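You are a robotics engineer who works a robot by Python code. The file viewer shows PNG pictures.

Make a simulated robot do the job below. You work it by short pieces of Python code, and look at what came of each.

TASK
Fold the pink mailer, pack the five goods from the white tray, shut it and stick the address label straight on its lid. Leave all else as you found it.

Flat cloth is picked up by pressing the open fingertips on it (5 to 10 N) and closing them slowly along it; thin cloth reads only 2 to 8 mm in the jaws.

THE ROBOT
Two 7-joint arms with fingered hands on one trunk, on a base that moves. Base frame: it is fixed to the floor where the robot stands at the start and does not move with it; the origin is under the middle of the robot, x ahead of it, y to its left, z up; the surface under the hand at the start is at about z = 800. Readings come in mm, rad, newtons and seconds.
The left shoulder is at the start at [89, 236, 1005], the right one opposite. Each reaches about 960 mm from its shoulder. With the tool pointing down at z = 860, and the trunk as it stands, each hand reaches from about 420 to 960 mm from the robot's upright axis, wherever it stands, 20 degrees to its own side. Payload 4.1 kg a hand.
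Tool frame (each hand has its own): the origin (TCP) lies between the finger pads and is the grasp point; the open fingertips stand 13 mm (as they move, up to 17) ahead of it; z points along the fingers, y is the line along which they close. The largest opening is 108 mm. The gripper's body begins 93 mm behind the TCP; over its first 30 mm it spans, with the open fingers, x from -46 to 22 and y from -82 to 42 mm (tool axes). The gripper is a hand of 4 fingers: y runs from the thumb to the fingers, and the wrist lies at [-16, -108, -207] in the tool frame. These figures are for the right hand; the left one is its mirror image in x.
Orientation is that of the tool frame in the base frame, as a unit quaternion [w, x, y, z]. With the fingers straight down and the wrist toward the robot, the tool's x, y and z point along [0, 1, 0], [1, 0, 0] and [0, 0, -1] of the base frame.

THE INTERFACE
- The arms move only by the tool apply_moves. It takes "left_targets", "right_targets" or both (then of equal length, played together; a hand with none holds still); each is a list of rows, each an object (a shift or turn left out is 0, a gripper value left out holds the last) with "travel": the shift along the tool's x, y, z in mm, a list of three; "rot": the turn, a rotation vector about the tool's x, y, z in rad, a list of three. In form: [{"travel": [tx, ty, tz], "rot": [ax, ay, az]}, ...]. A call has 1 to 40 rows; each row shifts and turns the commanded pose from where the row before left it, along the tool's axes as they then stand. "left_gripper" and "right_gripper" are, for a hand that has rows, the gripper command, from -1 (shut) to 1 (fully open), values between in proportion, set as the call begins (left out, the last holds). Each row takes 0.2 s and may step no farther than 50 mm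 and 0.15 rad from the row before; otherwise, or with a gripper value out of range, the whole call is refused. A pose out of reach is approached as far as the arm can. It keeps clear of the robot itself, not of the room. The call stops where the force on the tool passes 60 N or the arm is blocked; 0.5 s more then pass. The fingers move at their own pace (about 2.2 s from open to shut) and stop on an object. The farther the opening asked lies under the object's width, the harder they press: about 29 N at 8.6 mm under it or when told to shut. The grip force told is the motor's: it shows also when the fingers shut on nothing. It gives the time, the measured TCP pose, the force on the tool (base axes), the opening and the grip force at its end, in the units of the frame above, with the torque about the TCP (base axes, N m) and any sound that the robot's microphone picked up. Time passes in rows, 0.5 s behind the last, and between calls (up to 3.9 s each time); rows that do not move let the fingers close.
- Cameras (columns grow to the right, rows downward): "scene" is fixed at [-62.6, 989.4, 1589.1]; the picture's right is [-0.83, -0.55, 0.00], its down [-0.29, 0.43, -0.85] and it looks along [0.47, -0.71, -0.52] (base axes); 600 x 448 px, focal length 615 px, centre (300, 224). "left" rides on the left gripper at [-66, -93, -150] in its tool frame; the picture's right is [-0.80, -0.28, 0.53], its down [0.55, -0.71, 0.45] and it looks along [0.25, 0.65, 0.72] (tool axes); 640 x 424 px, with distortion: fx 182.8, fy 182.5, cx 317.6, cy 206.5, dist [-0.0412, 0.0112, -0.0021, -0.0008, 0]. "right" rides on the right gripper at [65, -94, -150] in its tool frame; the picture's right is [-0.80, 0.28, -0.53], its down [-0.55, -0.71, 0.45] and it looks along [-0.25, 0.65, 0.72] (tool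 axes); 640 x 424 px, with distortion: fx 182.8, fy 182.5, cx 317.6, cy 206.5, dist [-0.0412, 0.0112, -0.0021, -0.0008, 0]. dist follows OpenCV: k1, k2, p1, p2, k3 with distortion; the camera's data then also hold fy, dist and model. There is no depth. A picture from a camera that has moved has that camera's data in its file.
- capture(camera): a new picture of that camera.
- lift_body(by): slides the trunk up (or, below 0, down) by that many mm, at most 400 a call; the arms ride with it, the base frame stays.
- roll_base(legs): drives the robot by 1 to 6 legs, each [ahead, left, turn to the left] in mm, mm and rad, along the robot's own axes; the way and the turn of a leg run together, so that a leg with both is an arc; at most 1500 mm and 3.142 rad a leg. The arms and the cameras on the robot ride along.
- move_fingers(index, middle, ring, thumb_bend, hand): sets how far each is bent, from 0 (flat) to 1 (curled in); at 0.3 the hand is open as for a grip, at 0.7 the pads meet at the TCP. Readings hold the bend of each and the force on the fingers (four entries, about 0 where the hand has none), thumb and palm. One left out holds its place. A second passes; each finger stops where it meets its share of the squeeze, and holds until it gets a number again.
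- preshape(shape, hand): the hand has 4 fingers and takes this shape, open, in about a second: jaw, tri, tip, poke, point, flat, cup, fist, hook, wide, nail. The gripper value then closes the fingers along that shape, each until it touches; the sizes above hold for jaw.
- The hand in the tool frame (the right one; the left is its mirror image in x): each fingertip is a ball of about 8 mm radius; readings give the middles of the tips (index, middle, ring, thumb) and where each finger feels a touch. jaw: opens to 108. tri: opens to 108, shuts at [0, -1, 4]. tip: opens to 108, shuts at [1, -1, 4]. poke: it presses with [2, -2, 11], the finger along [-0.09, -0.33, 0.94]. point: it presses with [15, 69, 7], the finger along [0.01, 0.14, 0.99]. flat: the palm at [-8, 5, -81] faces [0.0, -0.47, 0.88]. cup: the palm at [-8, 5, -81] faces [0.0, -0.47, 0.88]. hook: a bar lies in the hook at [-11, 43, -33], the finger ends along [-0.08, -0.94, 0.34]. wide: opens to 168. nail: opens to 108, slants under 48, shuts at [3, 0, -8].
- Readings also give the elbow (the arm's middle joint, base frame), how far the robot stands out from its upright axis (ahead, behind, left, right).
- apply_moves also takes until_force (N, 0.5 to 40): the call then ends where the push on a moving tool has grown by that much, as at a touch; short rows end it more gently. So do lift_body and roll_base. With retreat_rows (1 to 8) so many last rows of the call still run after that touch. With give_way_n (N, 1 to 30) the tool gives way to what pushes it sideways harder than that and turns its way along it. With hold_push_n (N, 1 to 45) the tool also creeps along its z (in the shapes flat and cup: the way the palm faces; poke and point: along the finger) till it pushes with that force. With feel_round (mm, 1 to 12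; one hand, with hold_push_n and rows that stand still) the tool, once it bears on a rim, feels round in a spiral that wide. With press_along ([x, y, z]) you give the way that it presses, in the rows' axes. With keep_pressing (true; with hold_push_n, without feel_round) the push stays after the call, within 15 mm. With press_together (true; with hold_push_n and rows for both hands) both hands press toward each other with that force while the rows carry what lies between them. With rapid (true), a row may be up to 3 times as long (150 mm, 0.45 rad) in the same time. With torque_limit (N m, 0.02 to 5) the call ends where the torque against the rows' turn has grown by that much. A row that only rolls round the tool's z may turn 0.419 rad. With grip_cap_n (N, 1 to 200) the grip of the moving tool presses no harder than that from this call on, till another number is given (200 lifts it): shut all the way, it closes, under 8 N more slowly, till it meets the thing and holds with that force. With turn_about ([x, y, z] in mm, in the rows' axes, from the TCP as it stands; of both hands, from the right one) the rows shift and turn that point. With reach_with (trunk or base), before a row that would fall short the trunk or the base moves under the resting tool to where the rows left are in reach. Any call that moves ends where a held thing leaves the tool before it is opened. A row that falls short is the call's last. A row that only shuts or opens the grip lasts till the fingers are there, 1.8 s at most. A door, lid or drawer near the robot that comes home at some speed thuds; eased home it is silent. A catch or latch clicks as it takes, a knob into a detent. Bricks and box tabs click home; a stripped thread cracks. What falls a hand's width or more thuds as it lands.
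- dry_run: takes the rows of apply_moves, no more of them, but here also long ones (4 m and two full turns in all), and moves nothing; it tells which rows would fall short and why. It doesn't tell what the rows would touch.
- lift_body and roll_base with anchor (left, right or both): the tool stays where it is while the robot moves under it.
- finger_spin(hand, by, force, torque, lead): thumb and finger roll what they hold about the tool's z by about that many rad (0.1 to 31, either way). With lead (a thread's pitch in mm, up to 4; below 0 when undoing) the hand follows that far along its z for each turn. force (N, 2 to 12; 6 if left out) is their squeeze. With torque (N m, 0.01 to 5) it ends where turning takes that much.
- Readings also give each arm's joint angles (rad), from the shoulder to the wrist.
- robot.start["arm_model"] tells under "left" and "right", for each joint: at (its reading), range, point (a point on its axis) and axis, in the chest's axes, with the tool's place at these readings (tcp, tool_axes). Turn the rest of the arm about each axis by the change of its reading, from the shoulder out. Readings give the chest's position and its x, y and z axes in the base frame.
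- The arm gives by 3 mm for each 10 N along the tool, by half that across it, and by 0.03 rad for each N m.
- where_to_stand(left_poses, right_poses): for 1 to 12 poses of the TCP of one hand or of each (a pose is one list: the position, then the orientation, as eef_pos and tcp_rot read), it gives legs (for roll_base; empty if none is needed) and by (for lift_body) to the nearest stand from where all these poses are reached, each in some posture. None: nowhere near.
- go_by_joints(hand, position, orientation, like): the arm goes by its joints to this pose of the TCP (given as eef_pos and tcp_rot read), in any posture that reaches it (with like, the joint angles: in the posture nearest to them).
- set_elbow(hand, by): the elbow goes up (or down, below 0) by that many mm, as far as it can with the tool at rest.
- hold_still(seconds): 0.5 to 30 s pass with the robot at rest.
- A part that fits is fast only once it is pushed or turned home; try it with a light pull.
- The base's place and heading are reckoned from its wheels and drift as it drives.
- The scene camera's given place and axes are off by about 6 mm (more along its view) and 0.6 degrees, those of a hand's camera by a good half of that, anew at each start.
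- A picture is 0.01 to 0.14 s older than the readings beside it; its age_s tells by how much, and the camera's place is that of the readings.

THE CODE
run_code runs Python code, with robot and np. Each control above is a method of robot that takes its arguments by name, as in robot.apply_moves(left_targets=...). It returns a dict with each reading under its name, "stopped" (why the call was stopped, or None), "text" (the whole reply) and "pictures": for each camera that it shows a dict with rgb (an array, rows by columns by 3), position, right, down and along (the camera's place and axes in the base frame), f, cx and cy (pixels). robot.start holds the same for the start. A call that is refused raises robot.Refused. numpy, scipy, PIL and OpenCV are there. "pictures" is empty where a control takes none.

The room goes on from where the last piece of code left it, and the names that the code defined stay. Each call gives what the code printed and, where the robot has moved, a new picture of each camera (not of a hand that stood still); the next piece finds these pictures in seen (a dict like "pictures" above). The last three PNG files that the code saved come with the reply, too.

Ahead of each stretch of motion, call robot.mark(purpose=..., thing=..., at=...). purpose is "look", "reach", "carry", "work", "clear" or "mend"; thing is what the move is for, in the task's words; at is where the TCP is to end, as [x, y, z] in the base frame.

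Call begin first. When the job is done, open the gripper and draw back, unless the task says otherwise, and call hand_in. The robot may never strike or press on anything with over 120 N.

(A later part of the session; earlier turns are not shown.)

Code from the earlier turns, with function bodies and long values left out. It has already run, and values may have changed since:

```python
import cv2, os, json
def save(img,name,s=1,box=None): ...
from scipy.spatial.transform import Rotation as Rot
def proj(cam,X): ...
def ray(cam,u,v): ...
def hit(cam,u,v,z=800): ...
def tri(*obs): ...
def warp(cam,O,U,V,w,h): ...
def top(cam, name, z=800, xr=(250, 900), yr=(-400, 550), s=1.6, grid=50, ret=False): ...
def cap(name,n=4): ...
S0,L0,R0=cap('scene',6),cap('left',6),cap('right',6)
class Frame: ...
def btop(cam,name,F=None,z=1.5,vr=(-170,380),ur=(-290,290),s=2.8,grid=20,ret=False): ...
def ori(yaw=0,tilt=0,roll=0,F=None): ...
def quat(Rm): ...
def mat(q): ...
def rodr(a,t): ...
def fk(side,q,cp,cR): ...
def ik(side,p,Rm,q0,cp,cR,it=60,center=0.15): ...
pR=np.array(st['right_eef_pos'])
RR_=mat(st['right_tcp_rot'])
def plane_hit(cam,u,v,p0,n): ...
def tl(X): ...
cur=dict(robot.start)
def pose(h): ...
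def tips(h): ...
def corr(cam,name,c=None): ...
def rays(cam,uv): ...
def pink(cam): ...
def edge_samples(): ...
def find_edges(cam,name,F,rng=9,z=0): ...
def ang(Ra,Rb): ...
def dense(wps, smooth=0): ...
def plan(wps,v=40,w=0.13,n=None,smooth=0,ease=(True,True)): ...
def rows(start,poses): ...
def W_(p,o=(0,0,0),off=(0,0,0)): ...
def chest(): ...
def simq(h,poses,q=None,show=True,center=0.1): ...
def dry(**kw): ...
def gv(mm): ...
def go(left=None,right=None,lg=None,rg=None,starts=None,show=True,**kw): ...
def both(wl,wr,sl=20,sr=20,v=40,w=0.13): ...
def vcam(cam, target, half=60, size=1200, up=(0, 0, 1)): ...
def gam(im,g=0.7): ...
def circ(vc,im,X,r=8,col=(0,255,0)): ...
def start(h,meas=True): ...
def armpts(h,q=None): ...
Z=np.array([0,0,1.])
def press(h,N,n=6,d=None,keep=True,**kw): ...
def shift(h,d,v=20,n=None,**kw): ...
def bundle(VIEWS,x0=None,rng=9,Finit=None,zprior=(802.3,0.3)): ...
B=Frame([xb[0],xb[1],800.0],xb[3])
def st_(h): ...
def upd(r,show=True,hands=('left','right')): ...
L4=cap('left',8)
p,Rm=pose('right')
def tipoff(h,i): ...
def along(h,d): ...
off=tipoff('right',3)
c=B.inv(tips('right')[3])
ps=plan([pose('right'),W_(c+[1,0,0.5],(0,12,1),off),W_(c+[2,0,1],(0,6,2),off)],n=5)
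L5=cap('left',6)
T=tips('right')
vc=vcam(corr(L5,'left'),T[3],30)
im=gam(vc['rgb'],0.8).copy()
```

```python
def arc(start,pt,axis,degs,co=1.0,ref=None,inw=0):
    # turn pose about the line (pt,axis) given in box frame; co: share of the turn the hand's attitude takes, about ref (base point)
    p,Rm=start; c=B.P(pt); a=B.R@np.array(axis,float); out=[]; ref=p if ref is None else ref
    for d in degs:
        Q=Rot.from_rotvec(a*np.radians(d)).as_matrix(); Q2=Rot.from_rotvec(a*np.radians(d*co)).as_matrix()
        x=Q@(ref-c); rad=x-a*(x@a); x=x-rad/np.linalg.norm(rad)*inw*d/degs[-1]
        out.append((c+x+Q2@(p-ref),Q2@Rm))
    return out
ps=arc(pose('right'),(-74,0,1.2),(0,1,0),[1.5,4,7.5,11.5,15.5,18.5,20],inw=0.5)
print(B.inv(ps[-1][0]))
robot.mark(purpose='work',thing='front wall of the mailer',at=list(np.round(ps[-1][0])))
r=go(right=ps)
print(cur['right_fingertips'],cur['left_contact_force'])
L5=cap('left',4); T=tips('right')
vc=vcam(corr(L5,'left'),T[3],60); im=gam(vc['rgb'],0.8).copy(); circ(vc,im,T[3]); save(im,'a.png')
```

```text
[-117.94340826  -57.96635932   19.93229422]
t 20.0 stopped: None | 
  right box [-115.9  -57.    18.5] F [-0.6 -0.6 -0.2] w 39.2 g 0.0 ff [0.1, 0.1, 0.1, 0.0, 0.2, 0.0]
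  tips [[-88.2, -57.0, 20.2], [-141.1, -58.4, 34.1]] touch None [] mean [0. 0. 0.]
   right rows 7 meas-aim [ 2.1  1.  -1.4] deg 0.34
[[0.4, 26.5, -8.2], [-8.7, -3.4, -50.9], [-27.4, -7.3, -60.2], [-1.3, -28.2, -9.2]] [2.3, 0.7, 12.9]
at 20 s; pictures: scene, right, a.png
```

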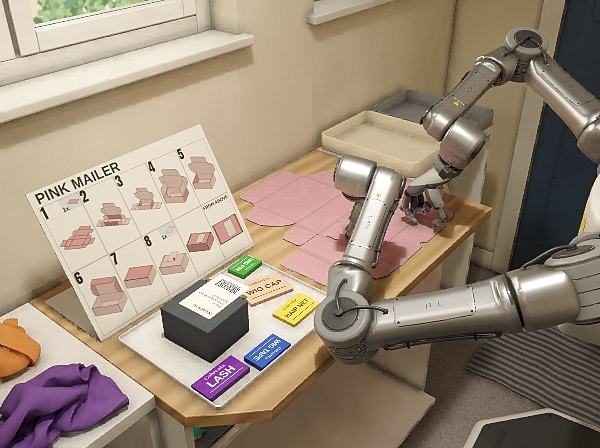

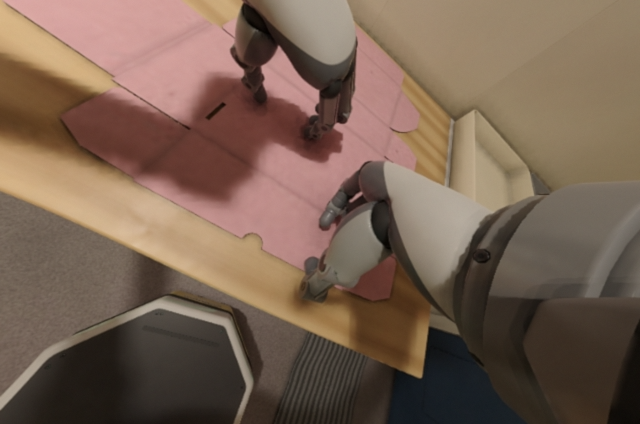

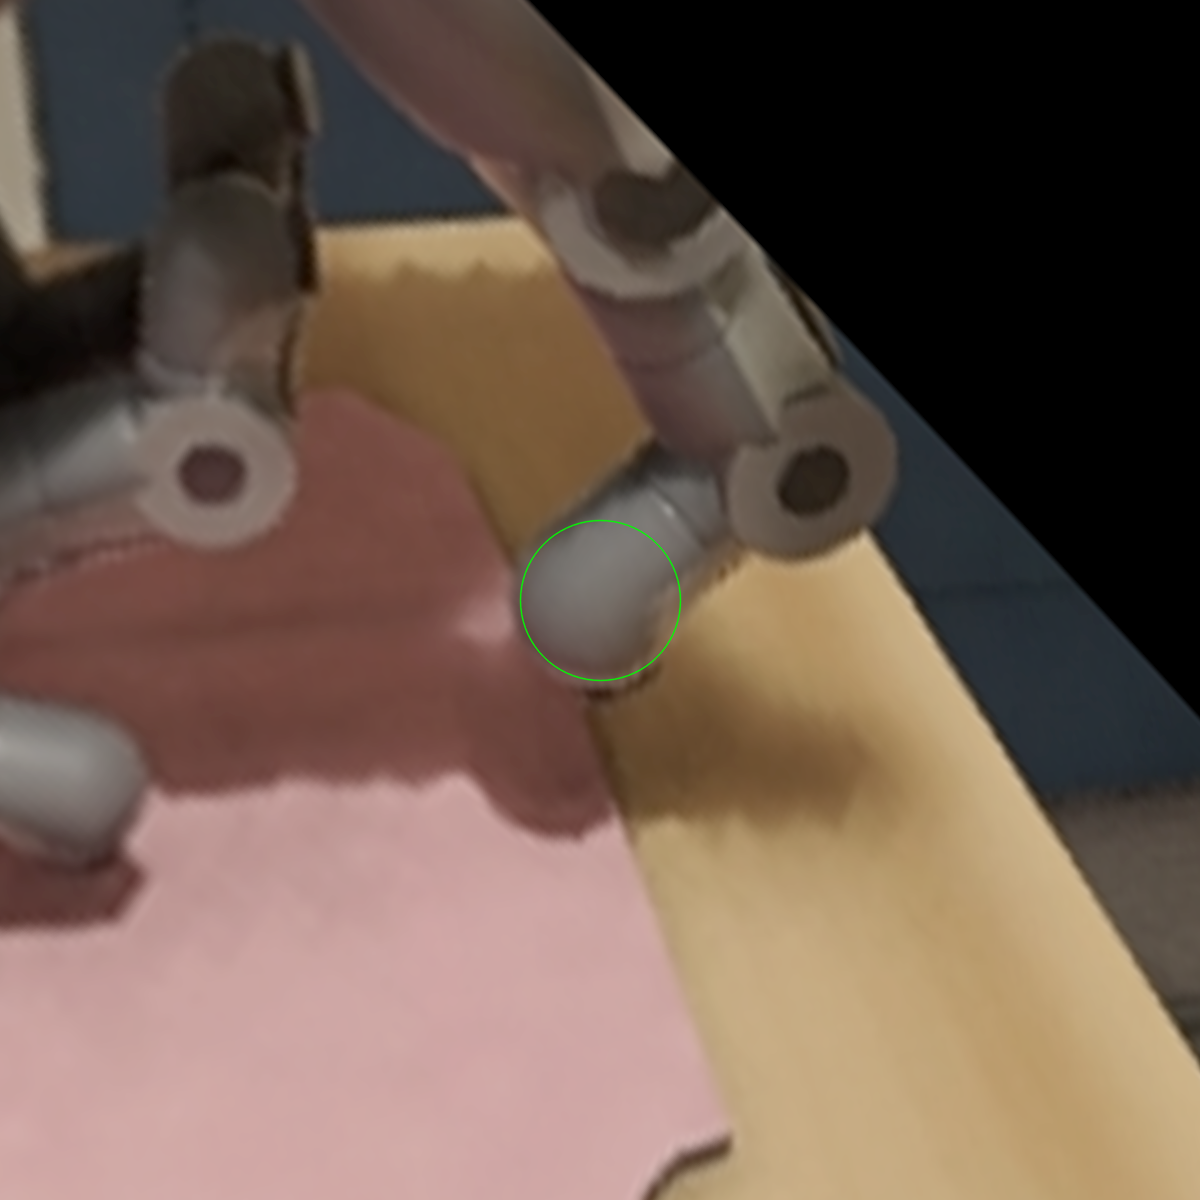

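```python
B=Frame(B.o,B.yaw)
R5=cap('right',4)
btop(corr(L5,'left'),'a.png',z=2,vr=(-210,100),ur=(-200,220),s=3.5,grid=10); btop(corr(R5,'right'),'b.png',z=2,vr=(-210,100),ur=(-200,220),s=3.5,grid=10)
save(cap('scene',3)['rgb'],'c.png',7,(330,160,500,290))
```

```text
at 20 s; pictures: a.png, b.png, c.png
```

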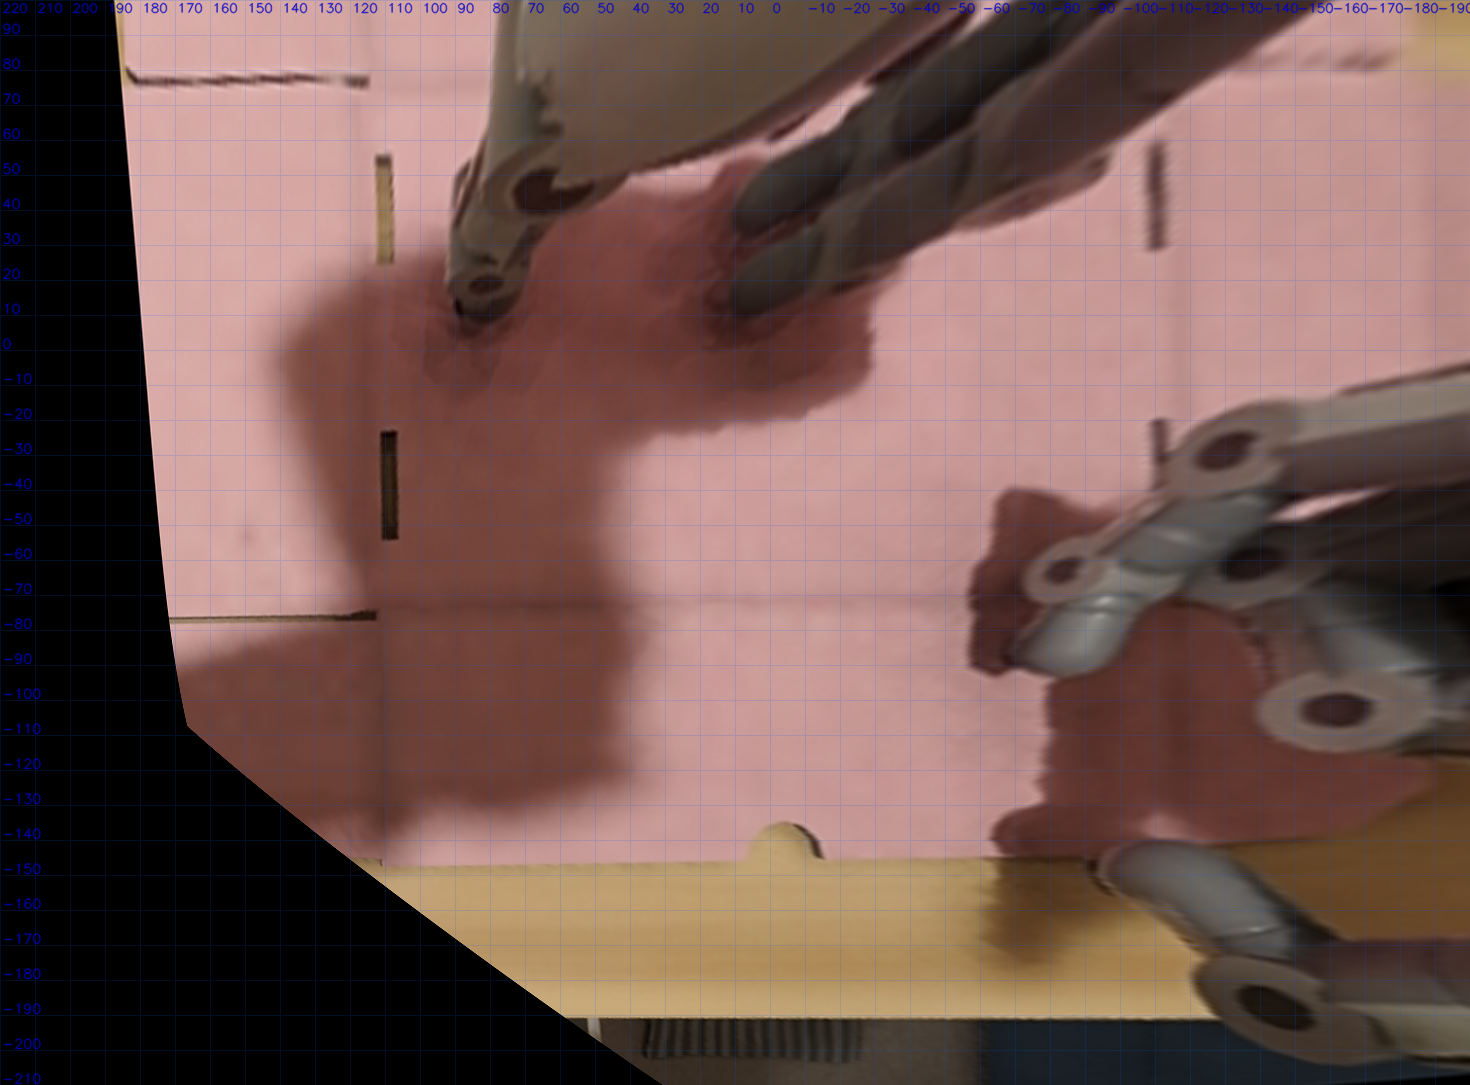

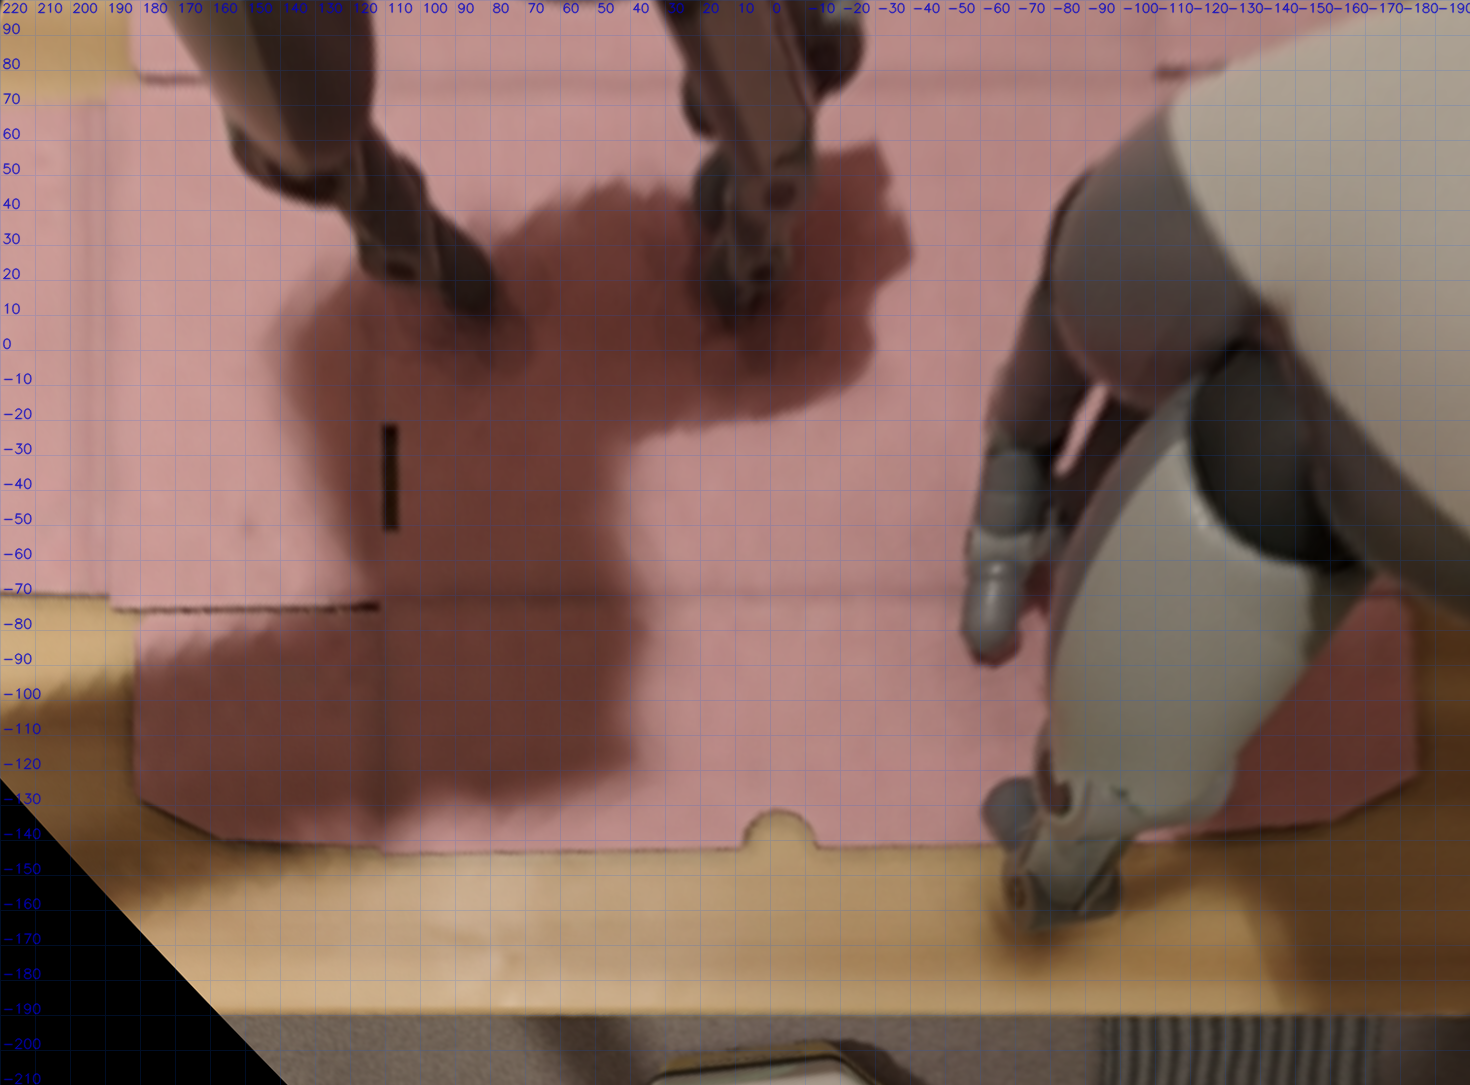

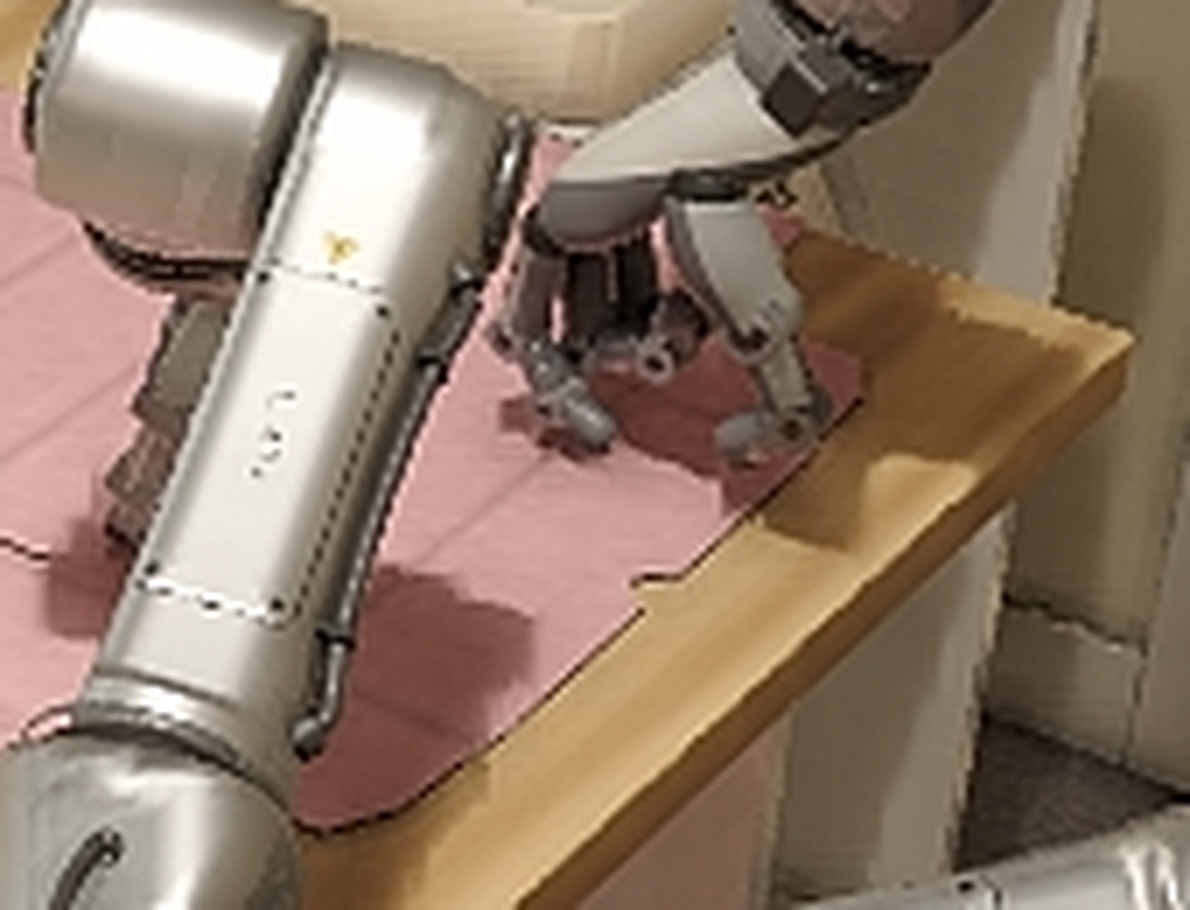

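```python
def btop_ray(cam,c,r_,vr=(-210,100),ur=(-200,220),s=3.5,z=2):
    X=B.P(vr[1]-r_/s,ur[1]-c/s,z); return (cam,*proj(cam,X))
cl,cr=corr(L5,'left'),corr(R5,'right'); p,Rm=pose('right')
X,e=tri(btop_ray(cl,1275,1005),btop_ray(cr,1017,890)); print('IP disc',np.round((X-p)@Rm,1),e)
X,e=tri((vc,655,200),btop_ray(cr,1056,787)); print('MP disc',np.round((X-p)@Rm,1),e)
X,e=tri((vc,600,598),btop_ray(cr,1016,812)); print('ball',np.round((X-p)@Rm,1),e)
T=tips('right')
v1=vcam(cr,T[3]+[-10,0,10],35,900); v2=vcam(cl,T[3]+[-10,0,10],35,900)
save(np.hstack([gam(v1['rgb']),gam(v2['rgb'])]),'a.png')
v3=vcam(cr,T[0]+[10,0,10],35,900); v4=vcam(cl,T[0]+[10,0,10],35,900)
save(np.hstack([gam(v3['rgb']),gam(v4['rgb'])]),'b.png')
```

```text
IP disc [  6.  -48.9 -19.9] [1.5, 1.5]
MP disc [ 12.2 -40.7 -53.1] [1.1, 1.1]
ball [  0.8 -27.  -11.5] [1.4, 1.4]
at 20 s; pictures: a.png, b.png
```

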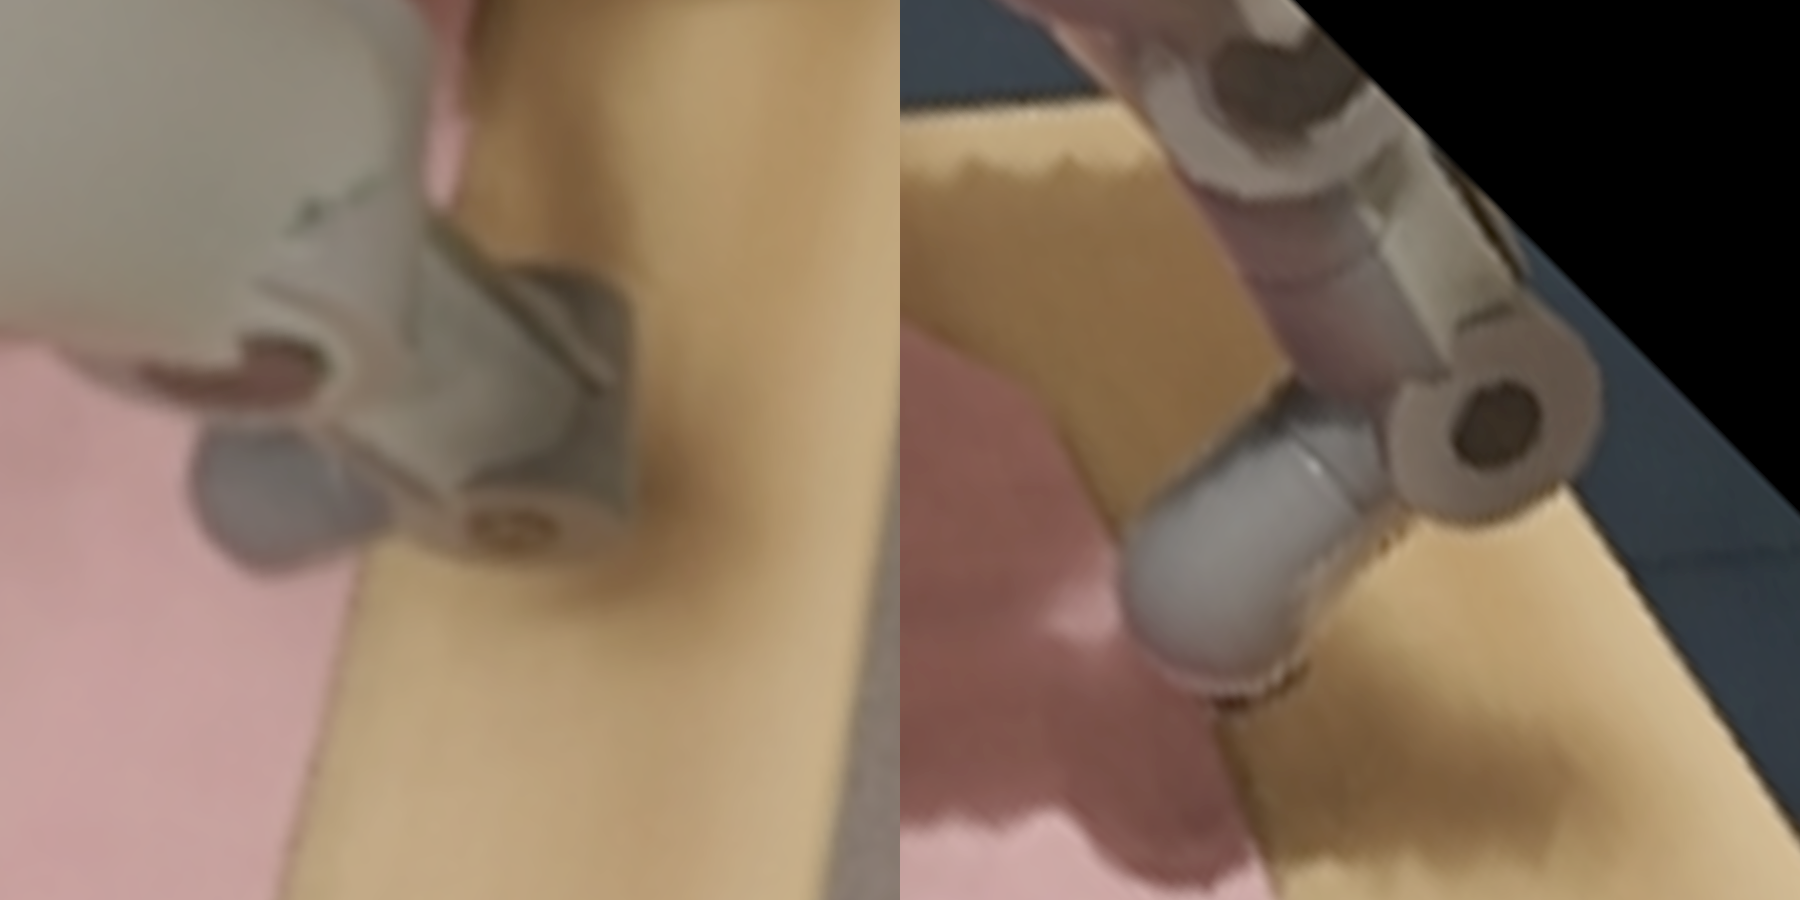

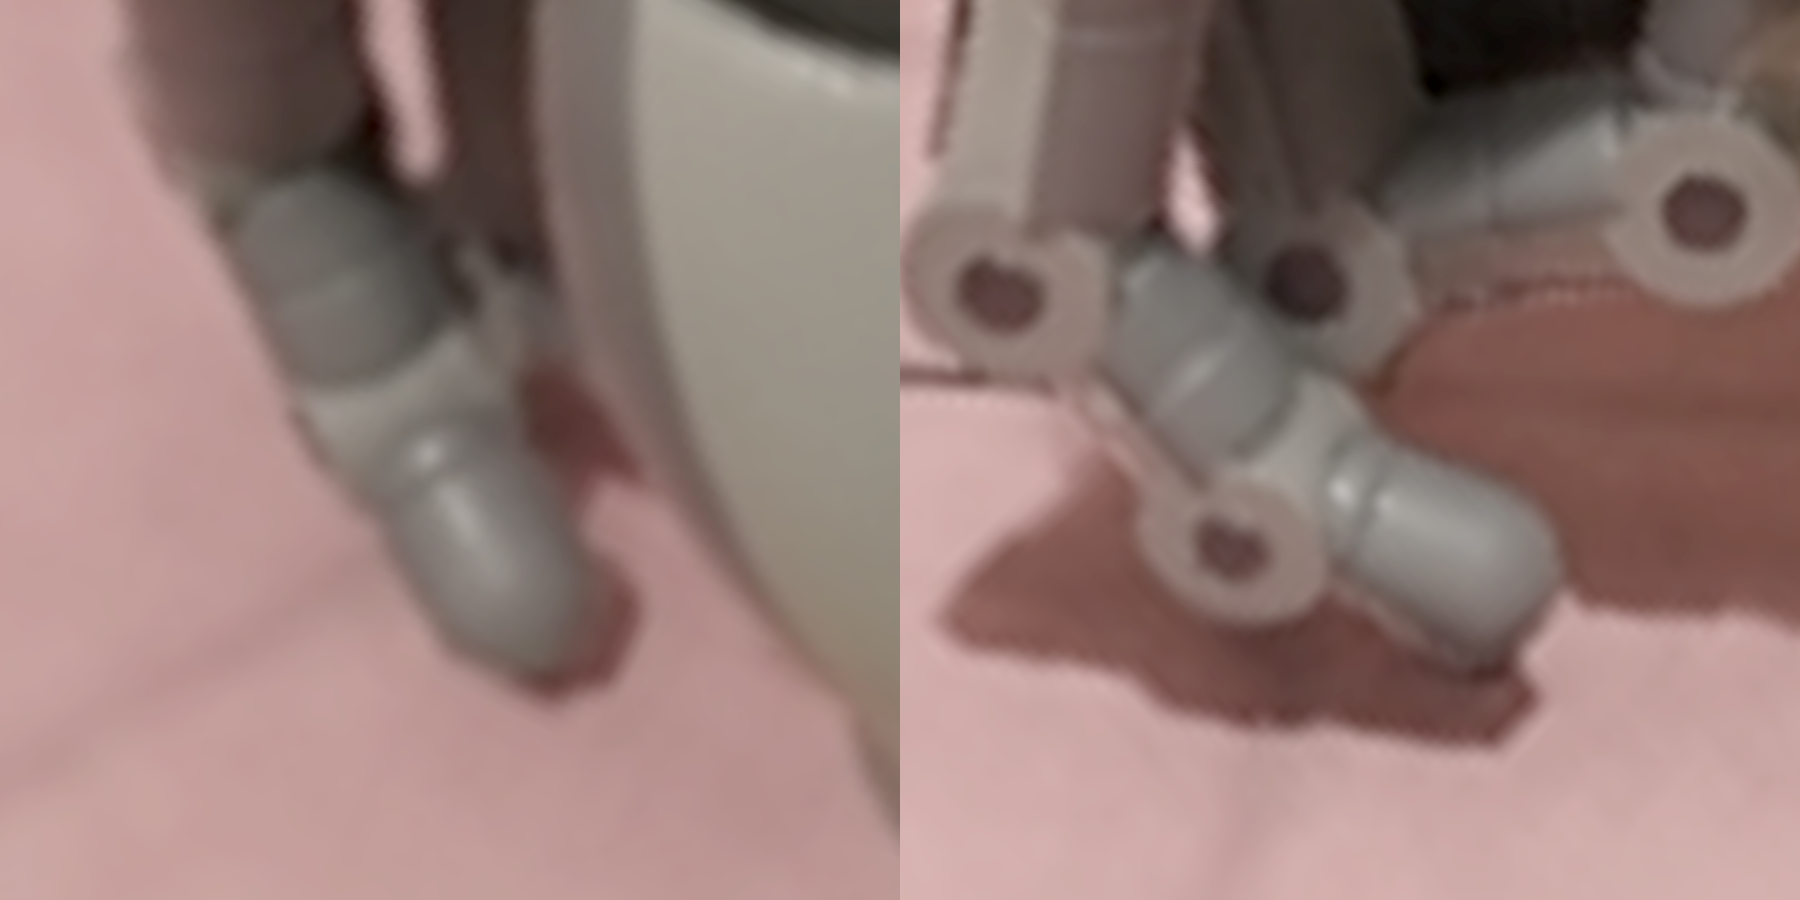

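```python
robot.mark(purpose='mend',thing='front wall of the mailer',at=list(np.round(B.P(-130,24,3))))
r=press('left',25,4)
off=np.array([-1.4,-28.2,-9.0]); OT=(-5,5,0)
ps=plan([pose('right'),W_((-158,0,26),OT,off),W_((-160,24,15),OT,off)],v=25,smooth=8)
simq('right',ps); dry(right=ps)
r=go(right=ps)
r=shift('right',(0,0,-11),v=2,until_force=2.5)
print(cur['left_contact_force'],cur['left_fingertips'])
```

```text
t 21.2 stopped: None | 
  left box [11.  47.6 16.6] F [ 3.   0.8 24. ] w 56.3 g 0.0 ff [6.8, 0.0, 0.0, 0.0, 17.9, 0.0]
  tips [[9.2, 10.9, 11.5], [8.3, 84.0, 13.8]] touch [[-13.5, 37.1, 12.3], None, None, [-0.1, -40.7, 13.4]] [[7.4, 8.9, 2.5], [8.1, 87.8, 2.1]] mean [ 2.86  0.64 22.63]
   left rows 4 meas-aim [-0.2 -0.4 -0.1] deg 0.67
right max err 0.0 min margin 0.31 q [ 2.    0.58 -1.7   2.16 -1.95  1.46 -0.9 ] elbow [ 326. -388. 1195.] min elbow z 1172
every row is in reach
right fingertips at the last pose, as now bent (base frame): [[387.0, -143.0, 819.0], [351.0, -148.0, 859.0], [343.0, -163.0, 868.0], [333.0, -135.0, 815.0]]
t 23.0 stopped: None | 
  right box [-131.3   24.5   10.2] F [0.2 0.8 0.8] w 39.5 g 0.1 ff [0.0, 0.0, 0.0, 0.0, 0.1, 0.0]
  tips [[-105.6, 22.7, 20.6], [-160.2, 25.7, 17.0]] touch None [] mean [0. 0. 0.]
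   right rows 4 meas-aim [-0.2  1.7  1.7] deg 0.19
t 24.7 stopped: stopped in row 6 (right hand): the force on the tool changed by as much as was asked; the commanded pose now lies on the row's line, as far along as the tool got | 
  right box [-130.9   23.8    1.1] F [-0.8  0.5  1.9] w 40.2 g 0.0 ff [0.0, 0.1, 0.0, 0.0, 2.2, 0.0]
  tips [[-103.7, 22.3, 11.4], [-159.8, 25.0, 7.9]] touch [None, None, None, [4.2, -24.1, -0.3]] [[-154.5, 30.1, -0.6]] mean [0. 0. 0.]
   right rows 6 meas-aim [ 0.4 -0.8  1.9] deg 0.24
[4.1, 0.2, 24.4] [[-9.5, 34.7, 3.8], [9.7, 35.6, 4.2], [27.4, 35.1, -0.1], [2.6, -36.5, 2.2]]
at 25 s; pictures: scene, right
```

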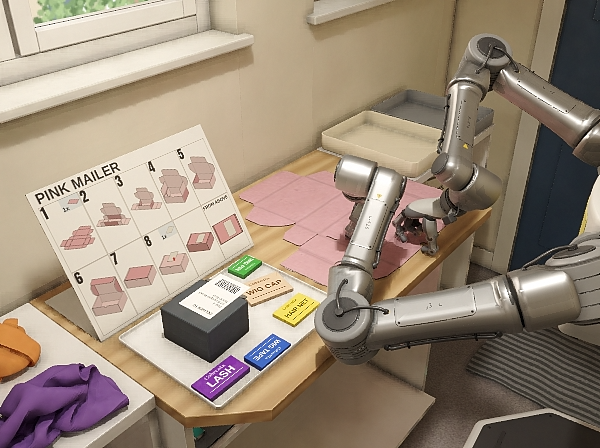

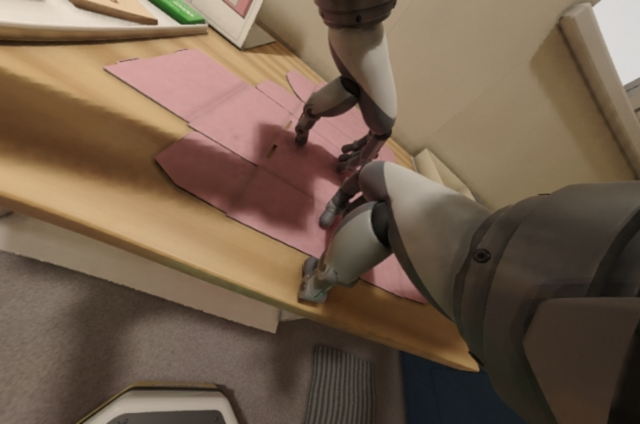

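```python
p,Rm=pose('right'); ev=B.R[:,0]; eu=B.R[:,1]
ps=[(p+ev*d,Rm) for d in (2,4.5,7,9,11,12.5,14,15,15,15)]
r=go(right=ps,hold_push_n=4,press_along=along('right',-Z))
print(cur['right_fingertips'],np.array(cur['left_contact_force'])@B.R)
r=upd(robot.hold_still(seconds=0.5)); print(cur['right_fingertips'])
L5=cap('left',4); T=tips('right')
vc=vcam(corr(L5,'left'),T[3],30); im=gam(vc['rgb'],0.7).copy(); circ(vc,im,T[3]); save(im,'a.png')
```

```text
t 27.2 stopped: None | 
  right box [-118.1   22.7    2.2] F [-6.7 -1.7  4.1] w 42.5 g 0.0 ff [0.0, 0.1, 0.0, 0.1, 8.9, 0.0]
  tips [[-90.9, 21.3, 12.4], [-148.8, 23.3, 7.3]] touch [None, None, None, [-2.0, -26.7, -0.8]] [[-144.9, 23.0, 0.9]] mean [-7.09 -1.02  4.  ]
   right rows 10 meas-aim [-2.2 -1.1  1.1] deg 0.23
[[0.9, 28.0, -8.0], [-8.7, -3.4, -50.9], [-27.4, -7.3, -60.2], [-2.0, -30.1, -7.5]] [ 5.51432746  2.08139201 24.6       ]
t 27.7 stopped: None | 
  left box [10.9 47.9 16.6] F [ 4.3  0.9 24.2] w 56.3 g 0.1 ff [5.0, 0.0, 0.0, 0.0, 19.6, 0.0]
  right box [-118.    23.3    2.7] F [-9.4 -0.6  2.4] w 42.4 g 0.2 ff [0.0, 0.0, 0.0, 0.1, 10.1, 0.0]
  tips [[8.9, 10.9, 12.2], [8.2, 84.3, 13.5]] touch [[-13.3, 38.3, 12.6], None, None, [0.2, -40.1, 13.2]] [[7.7, 7.9, 2.7], [8.4, 87.4, 2.1]] mean [ 4.7  -0.08 24.23]
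  tips [[-90.7, 21.9, 12.9], [-149.7, 23.0, 9.1]] touch [None, None, None, [-3.4, -27.8, -1.1]] [[-146.0, 22.3, 1.6]] mean [-8.68 -0.94  3.52]
[[0.9, 28.0, -8.0], [-8.7, -3.4, -50.9], [-27.4, -7.3, -60.2], [-3.0, -31.0, -8.9]]
at 28 s; pictures: scene, right, a.png
```

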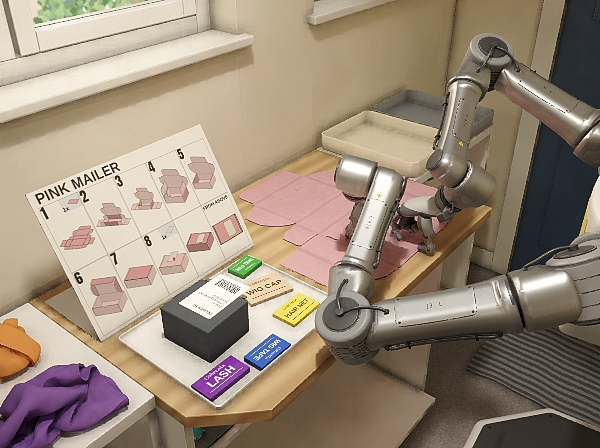

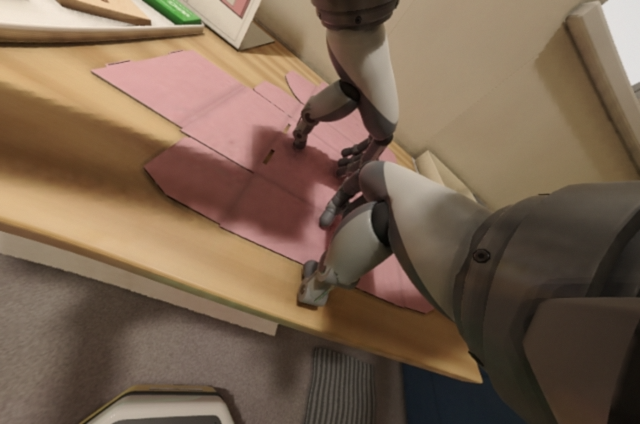

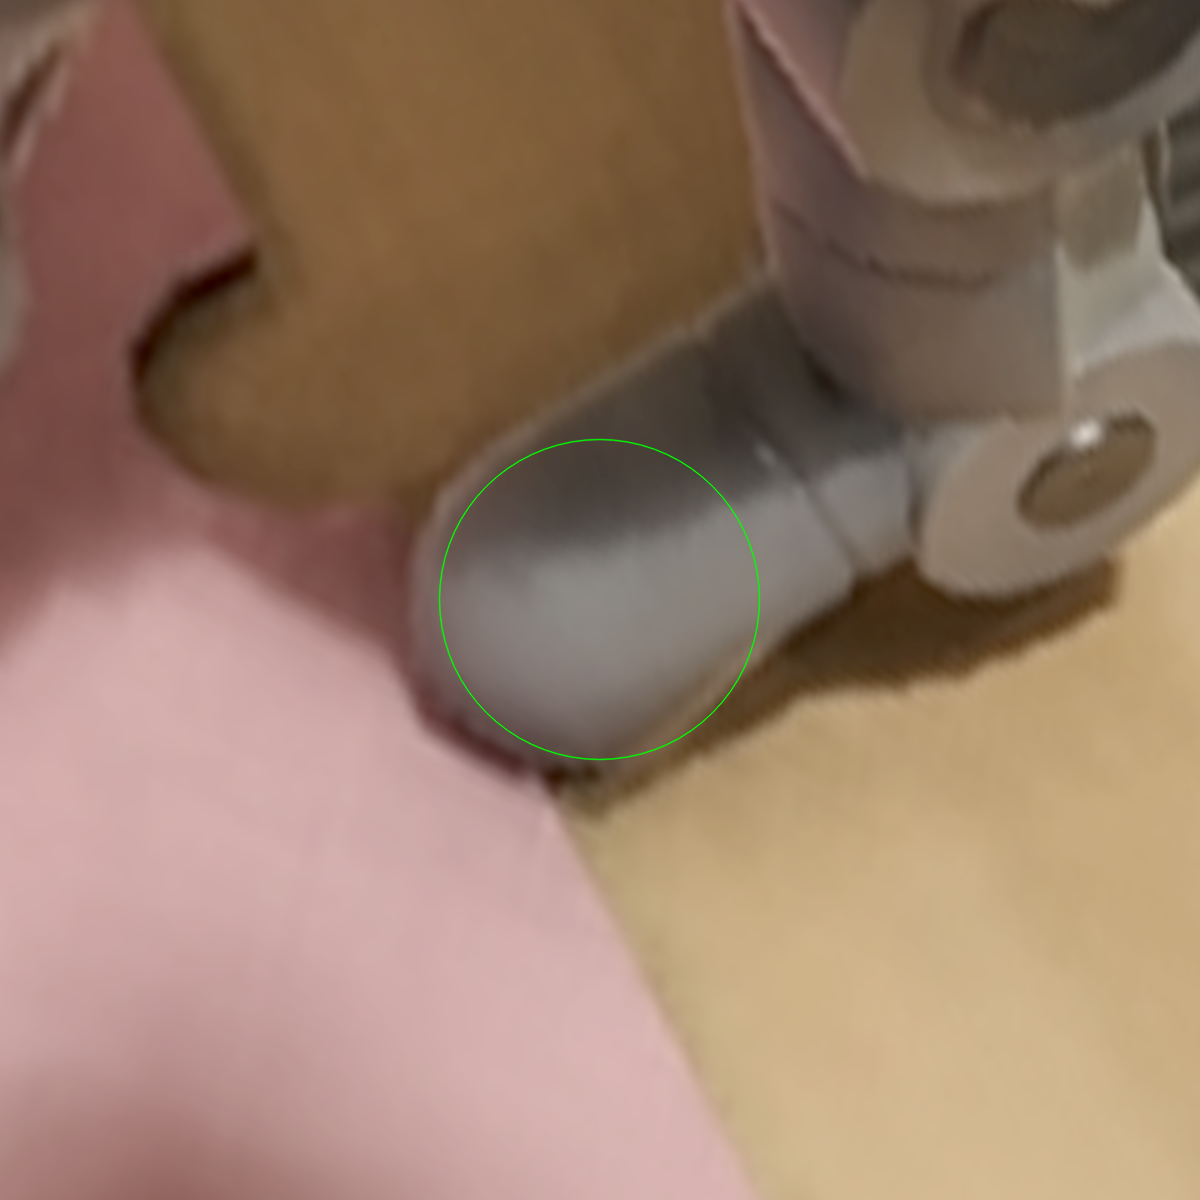

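```python
ps=arc(pose('right'),(-72,0,1.5),(0,1,0),[1,2.5,4.5,7,10,13,16,18.5,20,20,20,20])
robot.mark(purpose='work',thing='front wall of the mailer',at=list(np.round(ps[-1][0])))
r=go(right=ps,hold_push_n=7,press_along=along('right',ev),until_force=15) if False else go(right=ps)
print(cur['right_fingertips'],np.array(cur['left_contact_force'])@B.R)
L5=cap('left',4); T=tips('right')
vc=vcam(corr(L5,'left'),T[3],50); im=gam(vc['rgb'],0.7).copy(); circ(vc,im,T[3]); save(im,'a.png')
```

```text
t 30.6 stopped: None | 
  right box [-116.9   22.7   17.6] F [-13.7  -3.3   1.4] w 42.4 g 3.6 ff [1.1, 0.0, 0.1, 0.1, 14.1, 0.0]
  tips [[-87.8, 21.4, 18.0], [-142.8, 24.3, 33.6]] touch [[3.9, 27.3, 0.3], None, None, [-6.3, -24.3, -1.5]] [[-90.4, 24.4, 10.1], [-140.4, 18.4, 25.6]] mean [-13.56  -1.65   0.66]
   right rows 12 meas-aim [-2.1 -0.6 -0.8] deg 0.36
[[0.9, 28.0, -8.0], [-8.7, -3.4, -50.9], [-27.4, -7.3, -60.2], [-0.8, -29.2, -8.7]] [ 6.08797902  0.43186969 24.1       ]
at 31 s; pictures: scene, right, a.png
```

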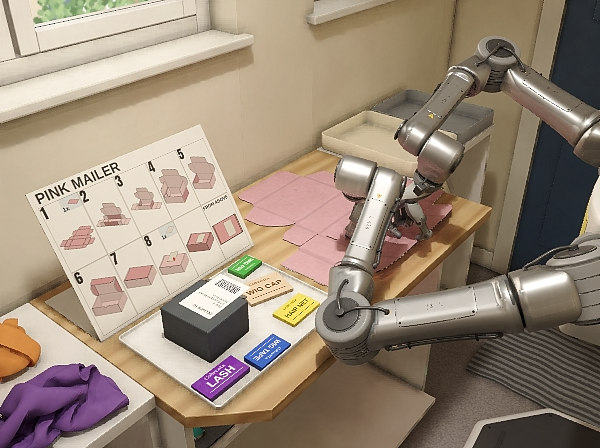

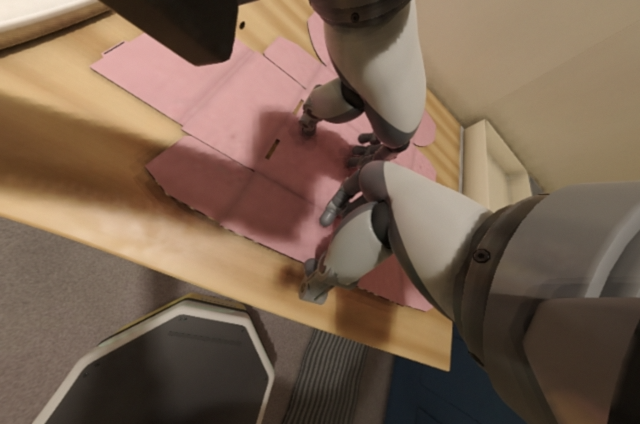

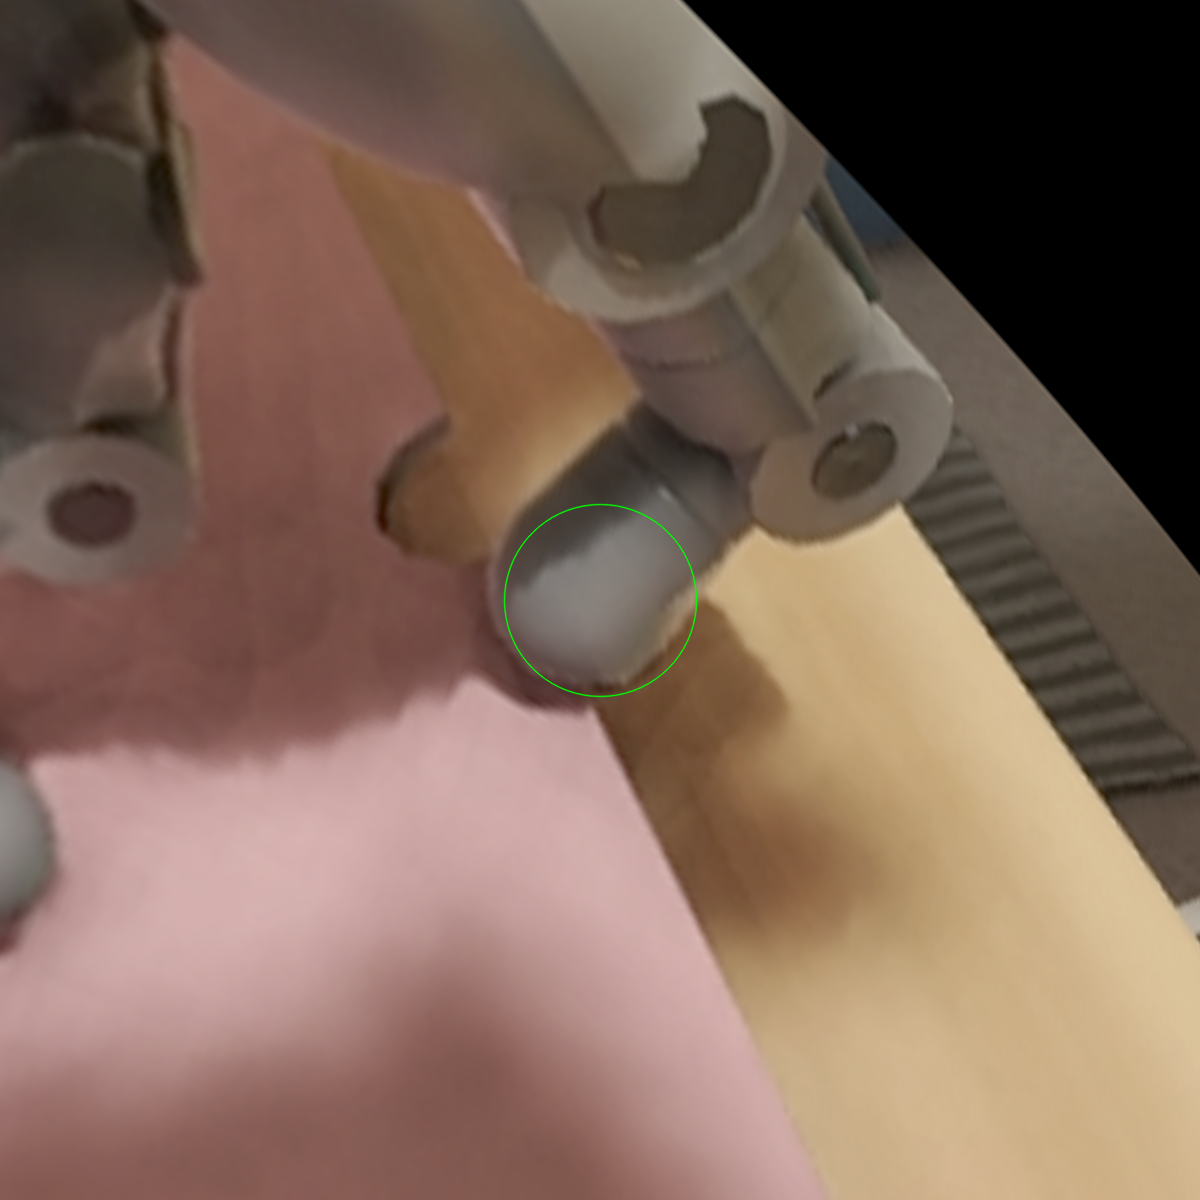

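```python
def two_link(base,tip,l1,l2,bend):
    d=tip-base; D=min(np.linalg.norm(d),l1+l2-0.01); e=d/np.linalg.norm(d)
    a=(l1*l1-l2*l2+D*D)/(2*D); h=np.sqrt(max(l1*l1-a*a,0)); n=bend-e*(bend@e); n/=np.linalg.norm(n)
    return base+e*a+n*h
def hand_caps(h,ft=None,nail=None):
    # capsules (a,b,r,name) in the tool frame
    m=np.array([1,1,1.]) if h=='right' else np.array([-1,1,1.])
    ft=np.array(cur[h+'_fingertips'] if ft is None else ft,float)*m; C=[]
    for i,(nm,b) in enumerate([('idx',(13,29,-84)),('mid',(-10,31,-86)),('ring',(-34,27,-86))]):
        b=np.array(b,float); d=ft[i]-b; n=np.array([0,d[2],-d[1]]); D=np.linalg.norm(d)
        l2=46 if D>80 else (44 if D>60 else 40)
        pip=two_link(b,ft[i],49,l2,n); dip=two_link(pip,ft[i],27,21,n)
        C+=[(b,pip,11,nm+'1'),(pip,dip,9.5,nm+'2'),(dip,ft[i],8,nm+'3')]
    b=np.array([0,-24,-100.]); D=np.linalg.norm(ft[3]-b)
    mp=np.array([-2,-42,-55.]) if D<100 else b+(ft[3]-b)*0.45+[0,-3,0]
    ip=two_link(mp,ft[3],34,24,np.array([0,-1,0.3]))
    C+=[(b,mp,16,'th1'),(mp,ip,11,'th2'),(ip,ft[3],8.5,'th3')]
    for x in(10,-12,-34): C.append((np.array([x,24,-92.]),np.array([x*0.5-8,-45,-128.]),17,'palm'))
    C+=[(np.array([-16,-50,-132.]),np.array([-16,-75,-163.]),40,'flange'),(np.array([62,-94,-152.]),np.array([35,-80,-160.]),20,'cam')]
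    return [(a*m,b*m,r,n) for a,b,r,n in C]
def world_caps(h,pz,q=None,ft=None):
    p,Rm=pz; C=[(p+Rm@a,p+Rm@b,r,n) for a,b,r,n in hand_caps(h,ft)]
    if q is not None:
        pp,RR,pts,axs=fk(h,q,*chest()); pts=pts+(p-pp); s=1 if h=='left' else -1
        w=pts[5]; a6=axs[5]*s
        C+=[(pts[6],w,40,'wrist'),(w-a6*8,w+a6*75,41,'wrist2'),(w+a6*72,pts[4]+a6*35,36,'fore'),(pts[4],pts[3],50,'fore2'),(pts[3],pts[2],50,'upper')]
    return C
def segd(a,b,c,d):
    u=b-a;v=d-c;w=a-c;A=u@u;Bb=u@v;C=v@v;D=u@w;E=v@w;den=A*C-Bb*Bb
    s=np.clip((Bb*E-C*D)/den,0,1) if den>1e-6 else 0
    t=np.clip((Bb*s+E)/max(C,1e-9),0,1); s=np.clip((Bb*t-D)/max(A,1e-9),0,1)
    return np.linalg.norm(a+s*u-c-t*v)
def clear(C1,C2,k=2):
    o=sorted((segd(a,b,c,d)-r-s,n,m) for a,b,r,n in C1 for c,d,s,m in C2)
    return [(round(x),n,m) for x,n,m in o[:k]]
def now_caps(h): return world_caps(h,pose(h),np.array(cur[h+'_joint angles']))
def draw_caps(cam,im,C,sc=1,col=(0,255,0)):
    for a,b,r,n in C:
        for t in(0,0.5,1):
            X=a+(b-a)*t; z=(X-cam['position'])@cam['along']
            if z<40: continue
            uv=proj(cam,X)*sc; cv2.circle(im,(int(uv[0]),int(uv[1])),int(r*cam['f']/z*sc),col,1,cv2.LINE_AA)
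S5=corr(cap('scene',2),'scene'); vc=vcam(S5,B.P(-100,50,130),260); im=vc['rgb'].copy()
draw_caps(vc,im,now_caps('left')); draw_caps(vc,im,now_caps('right'),col=(0,0,255)); save(im,'a.png')
R5=corr(cap('right',2),'right'); vc=vcam(R5,B.P(-40,50,60),130); im=gam(vc['rgb']).copy(); draw_caps(vc,im,[c for c in now_caps('left') if c[3][:2] in('id','mi','th','pa')]); save(im,'b.png')
CL=now_caps('left'); print('now',clear(now_caps('right'),CL,4))
ref=B.P(-140.4,21,25.6)
for co in(0,-0.5,-0.9):
    ps=arc(pose('right'),(-72,0,1.5),(0,1,0),[7,14,21,28,35],co=co,ref=ref); o=simq('right',ps)
    for pz,oo in zip(ps,o): print('  ',co,clear(world_caps('right',pz,oo[0]),CL))
```

```text
now [(2, 'cam', 'wrist2'), (10, 'cam', 'fore'), (15, 'palm', 'palm'), (18, 'palm', 'palm')]
right max err 0.0 min margin 0.60 q [ 1.91  0.75 -1.6   1.84 -1.58  1.35 -1.5 ] elbow [ 318. -460. 1179.] min elbow z 1161
   0 [(-3, 'cam', 'wrist2'), (5, 'cam', 'fore')]
   0 [(-6, 'cam', 'wrist2'), (1, 'cam', 'fore')]
   0 [(-10, 'cam', 'wrist2'), (-2, 'cam', 'fore')]
   0 [(-12, 'cam', 'wrist2'), (-7, 'idx1', 'palm')]
   0 [(-15, 'idx1', 'palm'), (-14, 'cam', 'wrist2')]
right max err 0.0 min margin 0.49 q [ 2.02  0.71 -1.66  2.02 -1.84  1.39 -1.18] elbow [ 308. -432. 1214.] min elbow z 1168
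   -0.5 [(5, 'cam', 'wrist2'), (13, 'cam', 'fore')]
   -0.5 [(9, 'cam', 'wrist2'), (11, 'idx1', 'palm')]
   -0.5 [(3, 'idx1', 'palm'), (6, 'idx2', 'palm')]
   -0.5 [(-5, 'idx1', 'palm'), (-4, 'idx2', 'palm')]
   -0.5 [(-12, 'idx1', 'palm'), (-11, 'idx2', 'palm')]
right max err 0.0 min margin 0.37 q [ 2.12  0.61 -1.73  2.15 -2.02  1.49 -0.91] elbow [ 299. -388. 1238.] min elbow z 1173
   -0.9 [(12, 'cam', 'wrist2'), (18, 'idx1', 'palm')]
   -0.9 [(11, 'idx1', 'palm'), (13, 'idx2', 'palm')]
   -0.9 [(4, 'idx1', 'palm'), (5, 'idx2', 'palm')]
   -0.9 [(1, 'idx1', 'palm'), (3, 'idx2', 'palm')]
   -0.9 [(3, 'idx2', 'palm'), (4, 'idx1', 'palm')]
at 31 s; pictures: a.png, b.png
```

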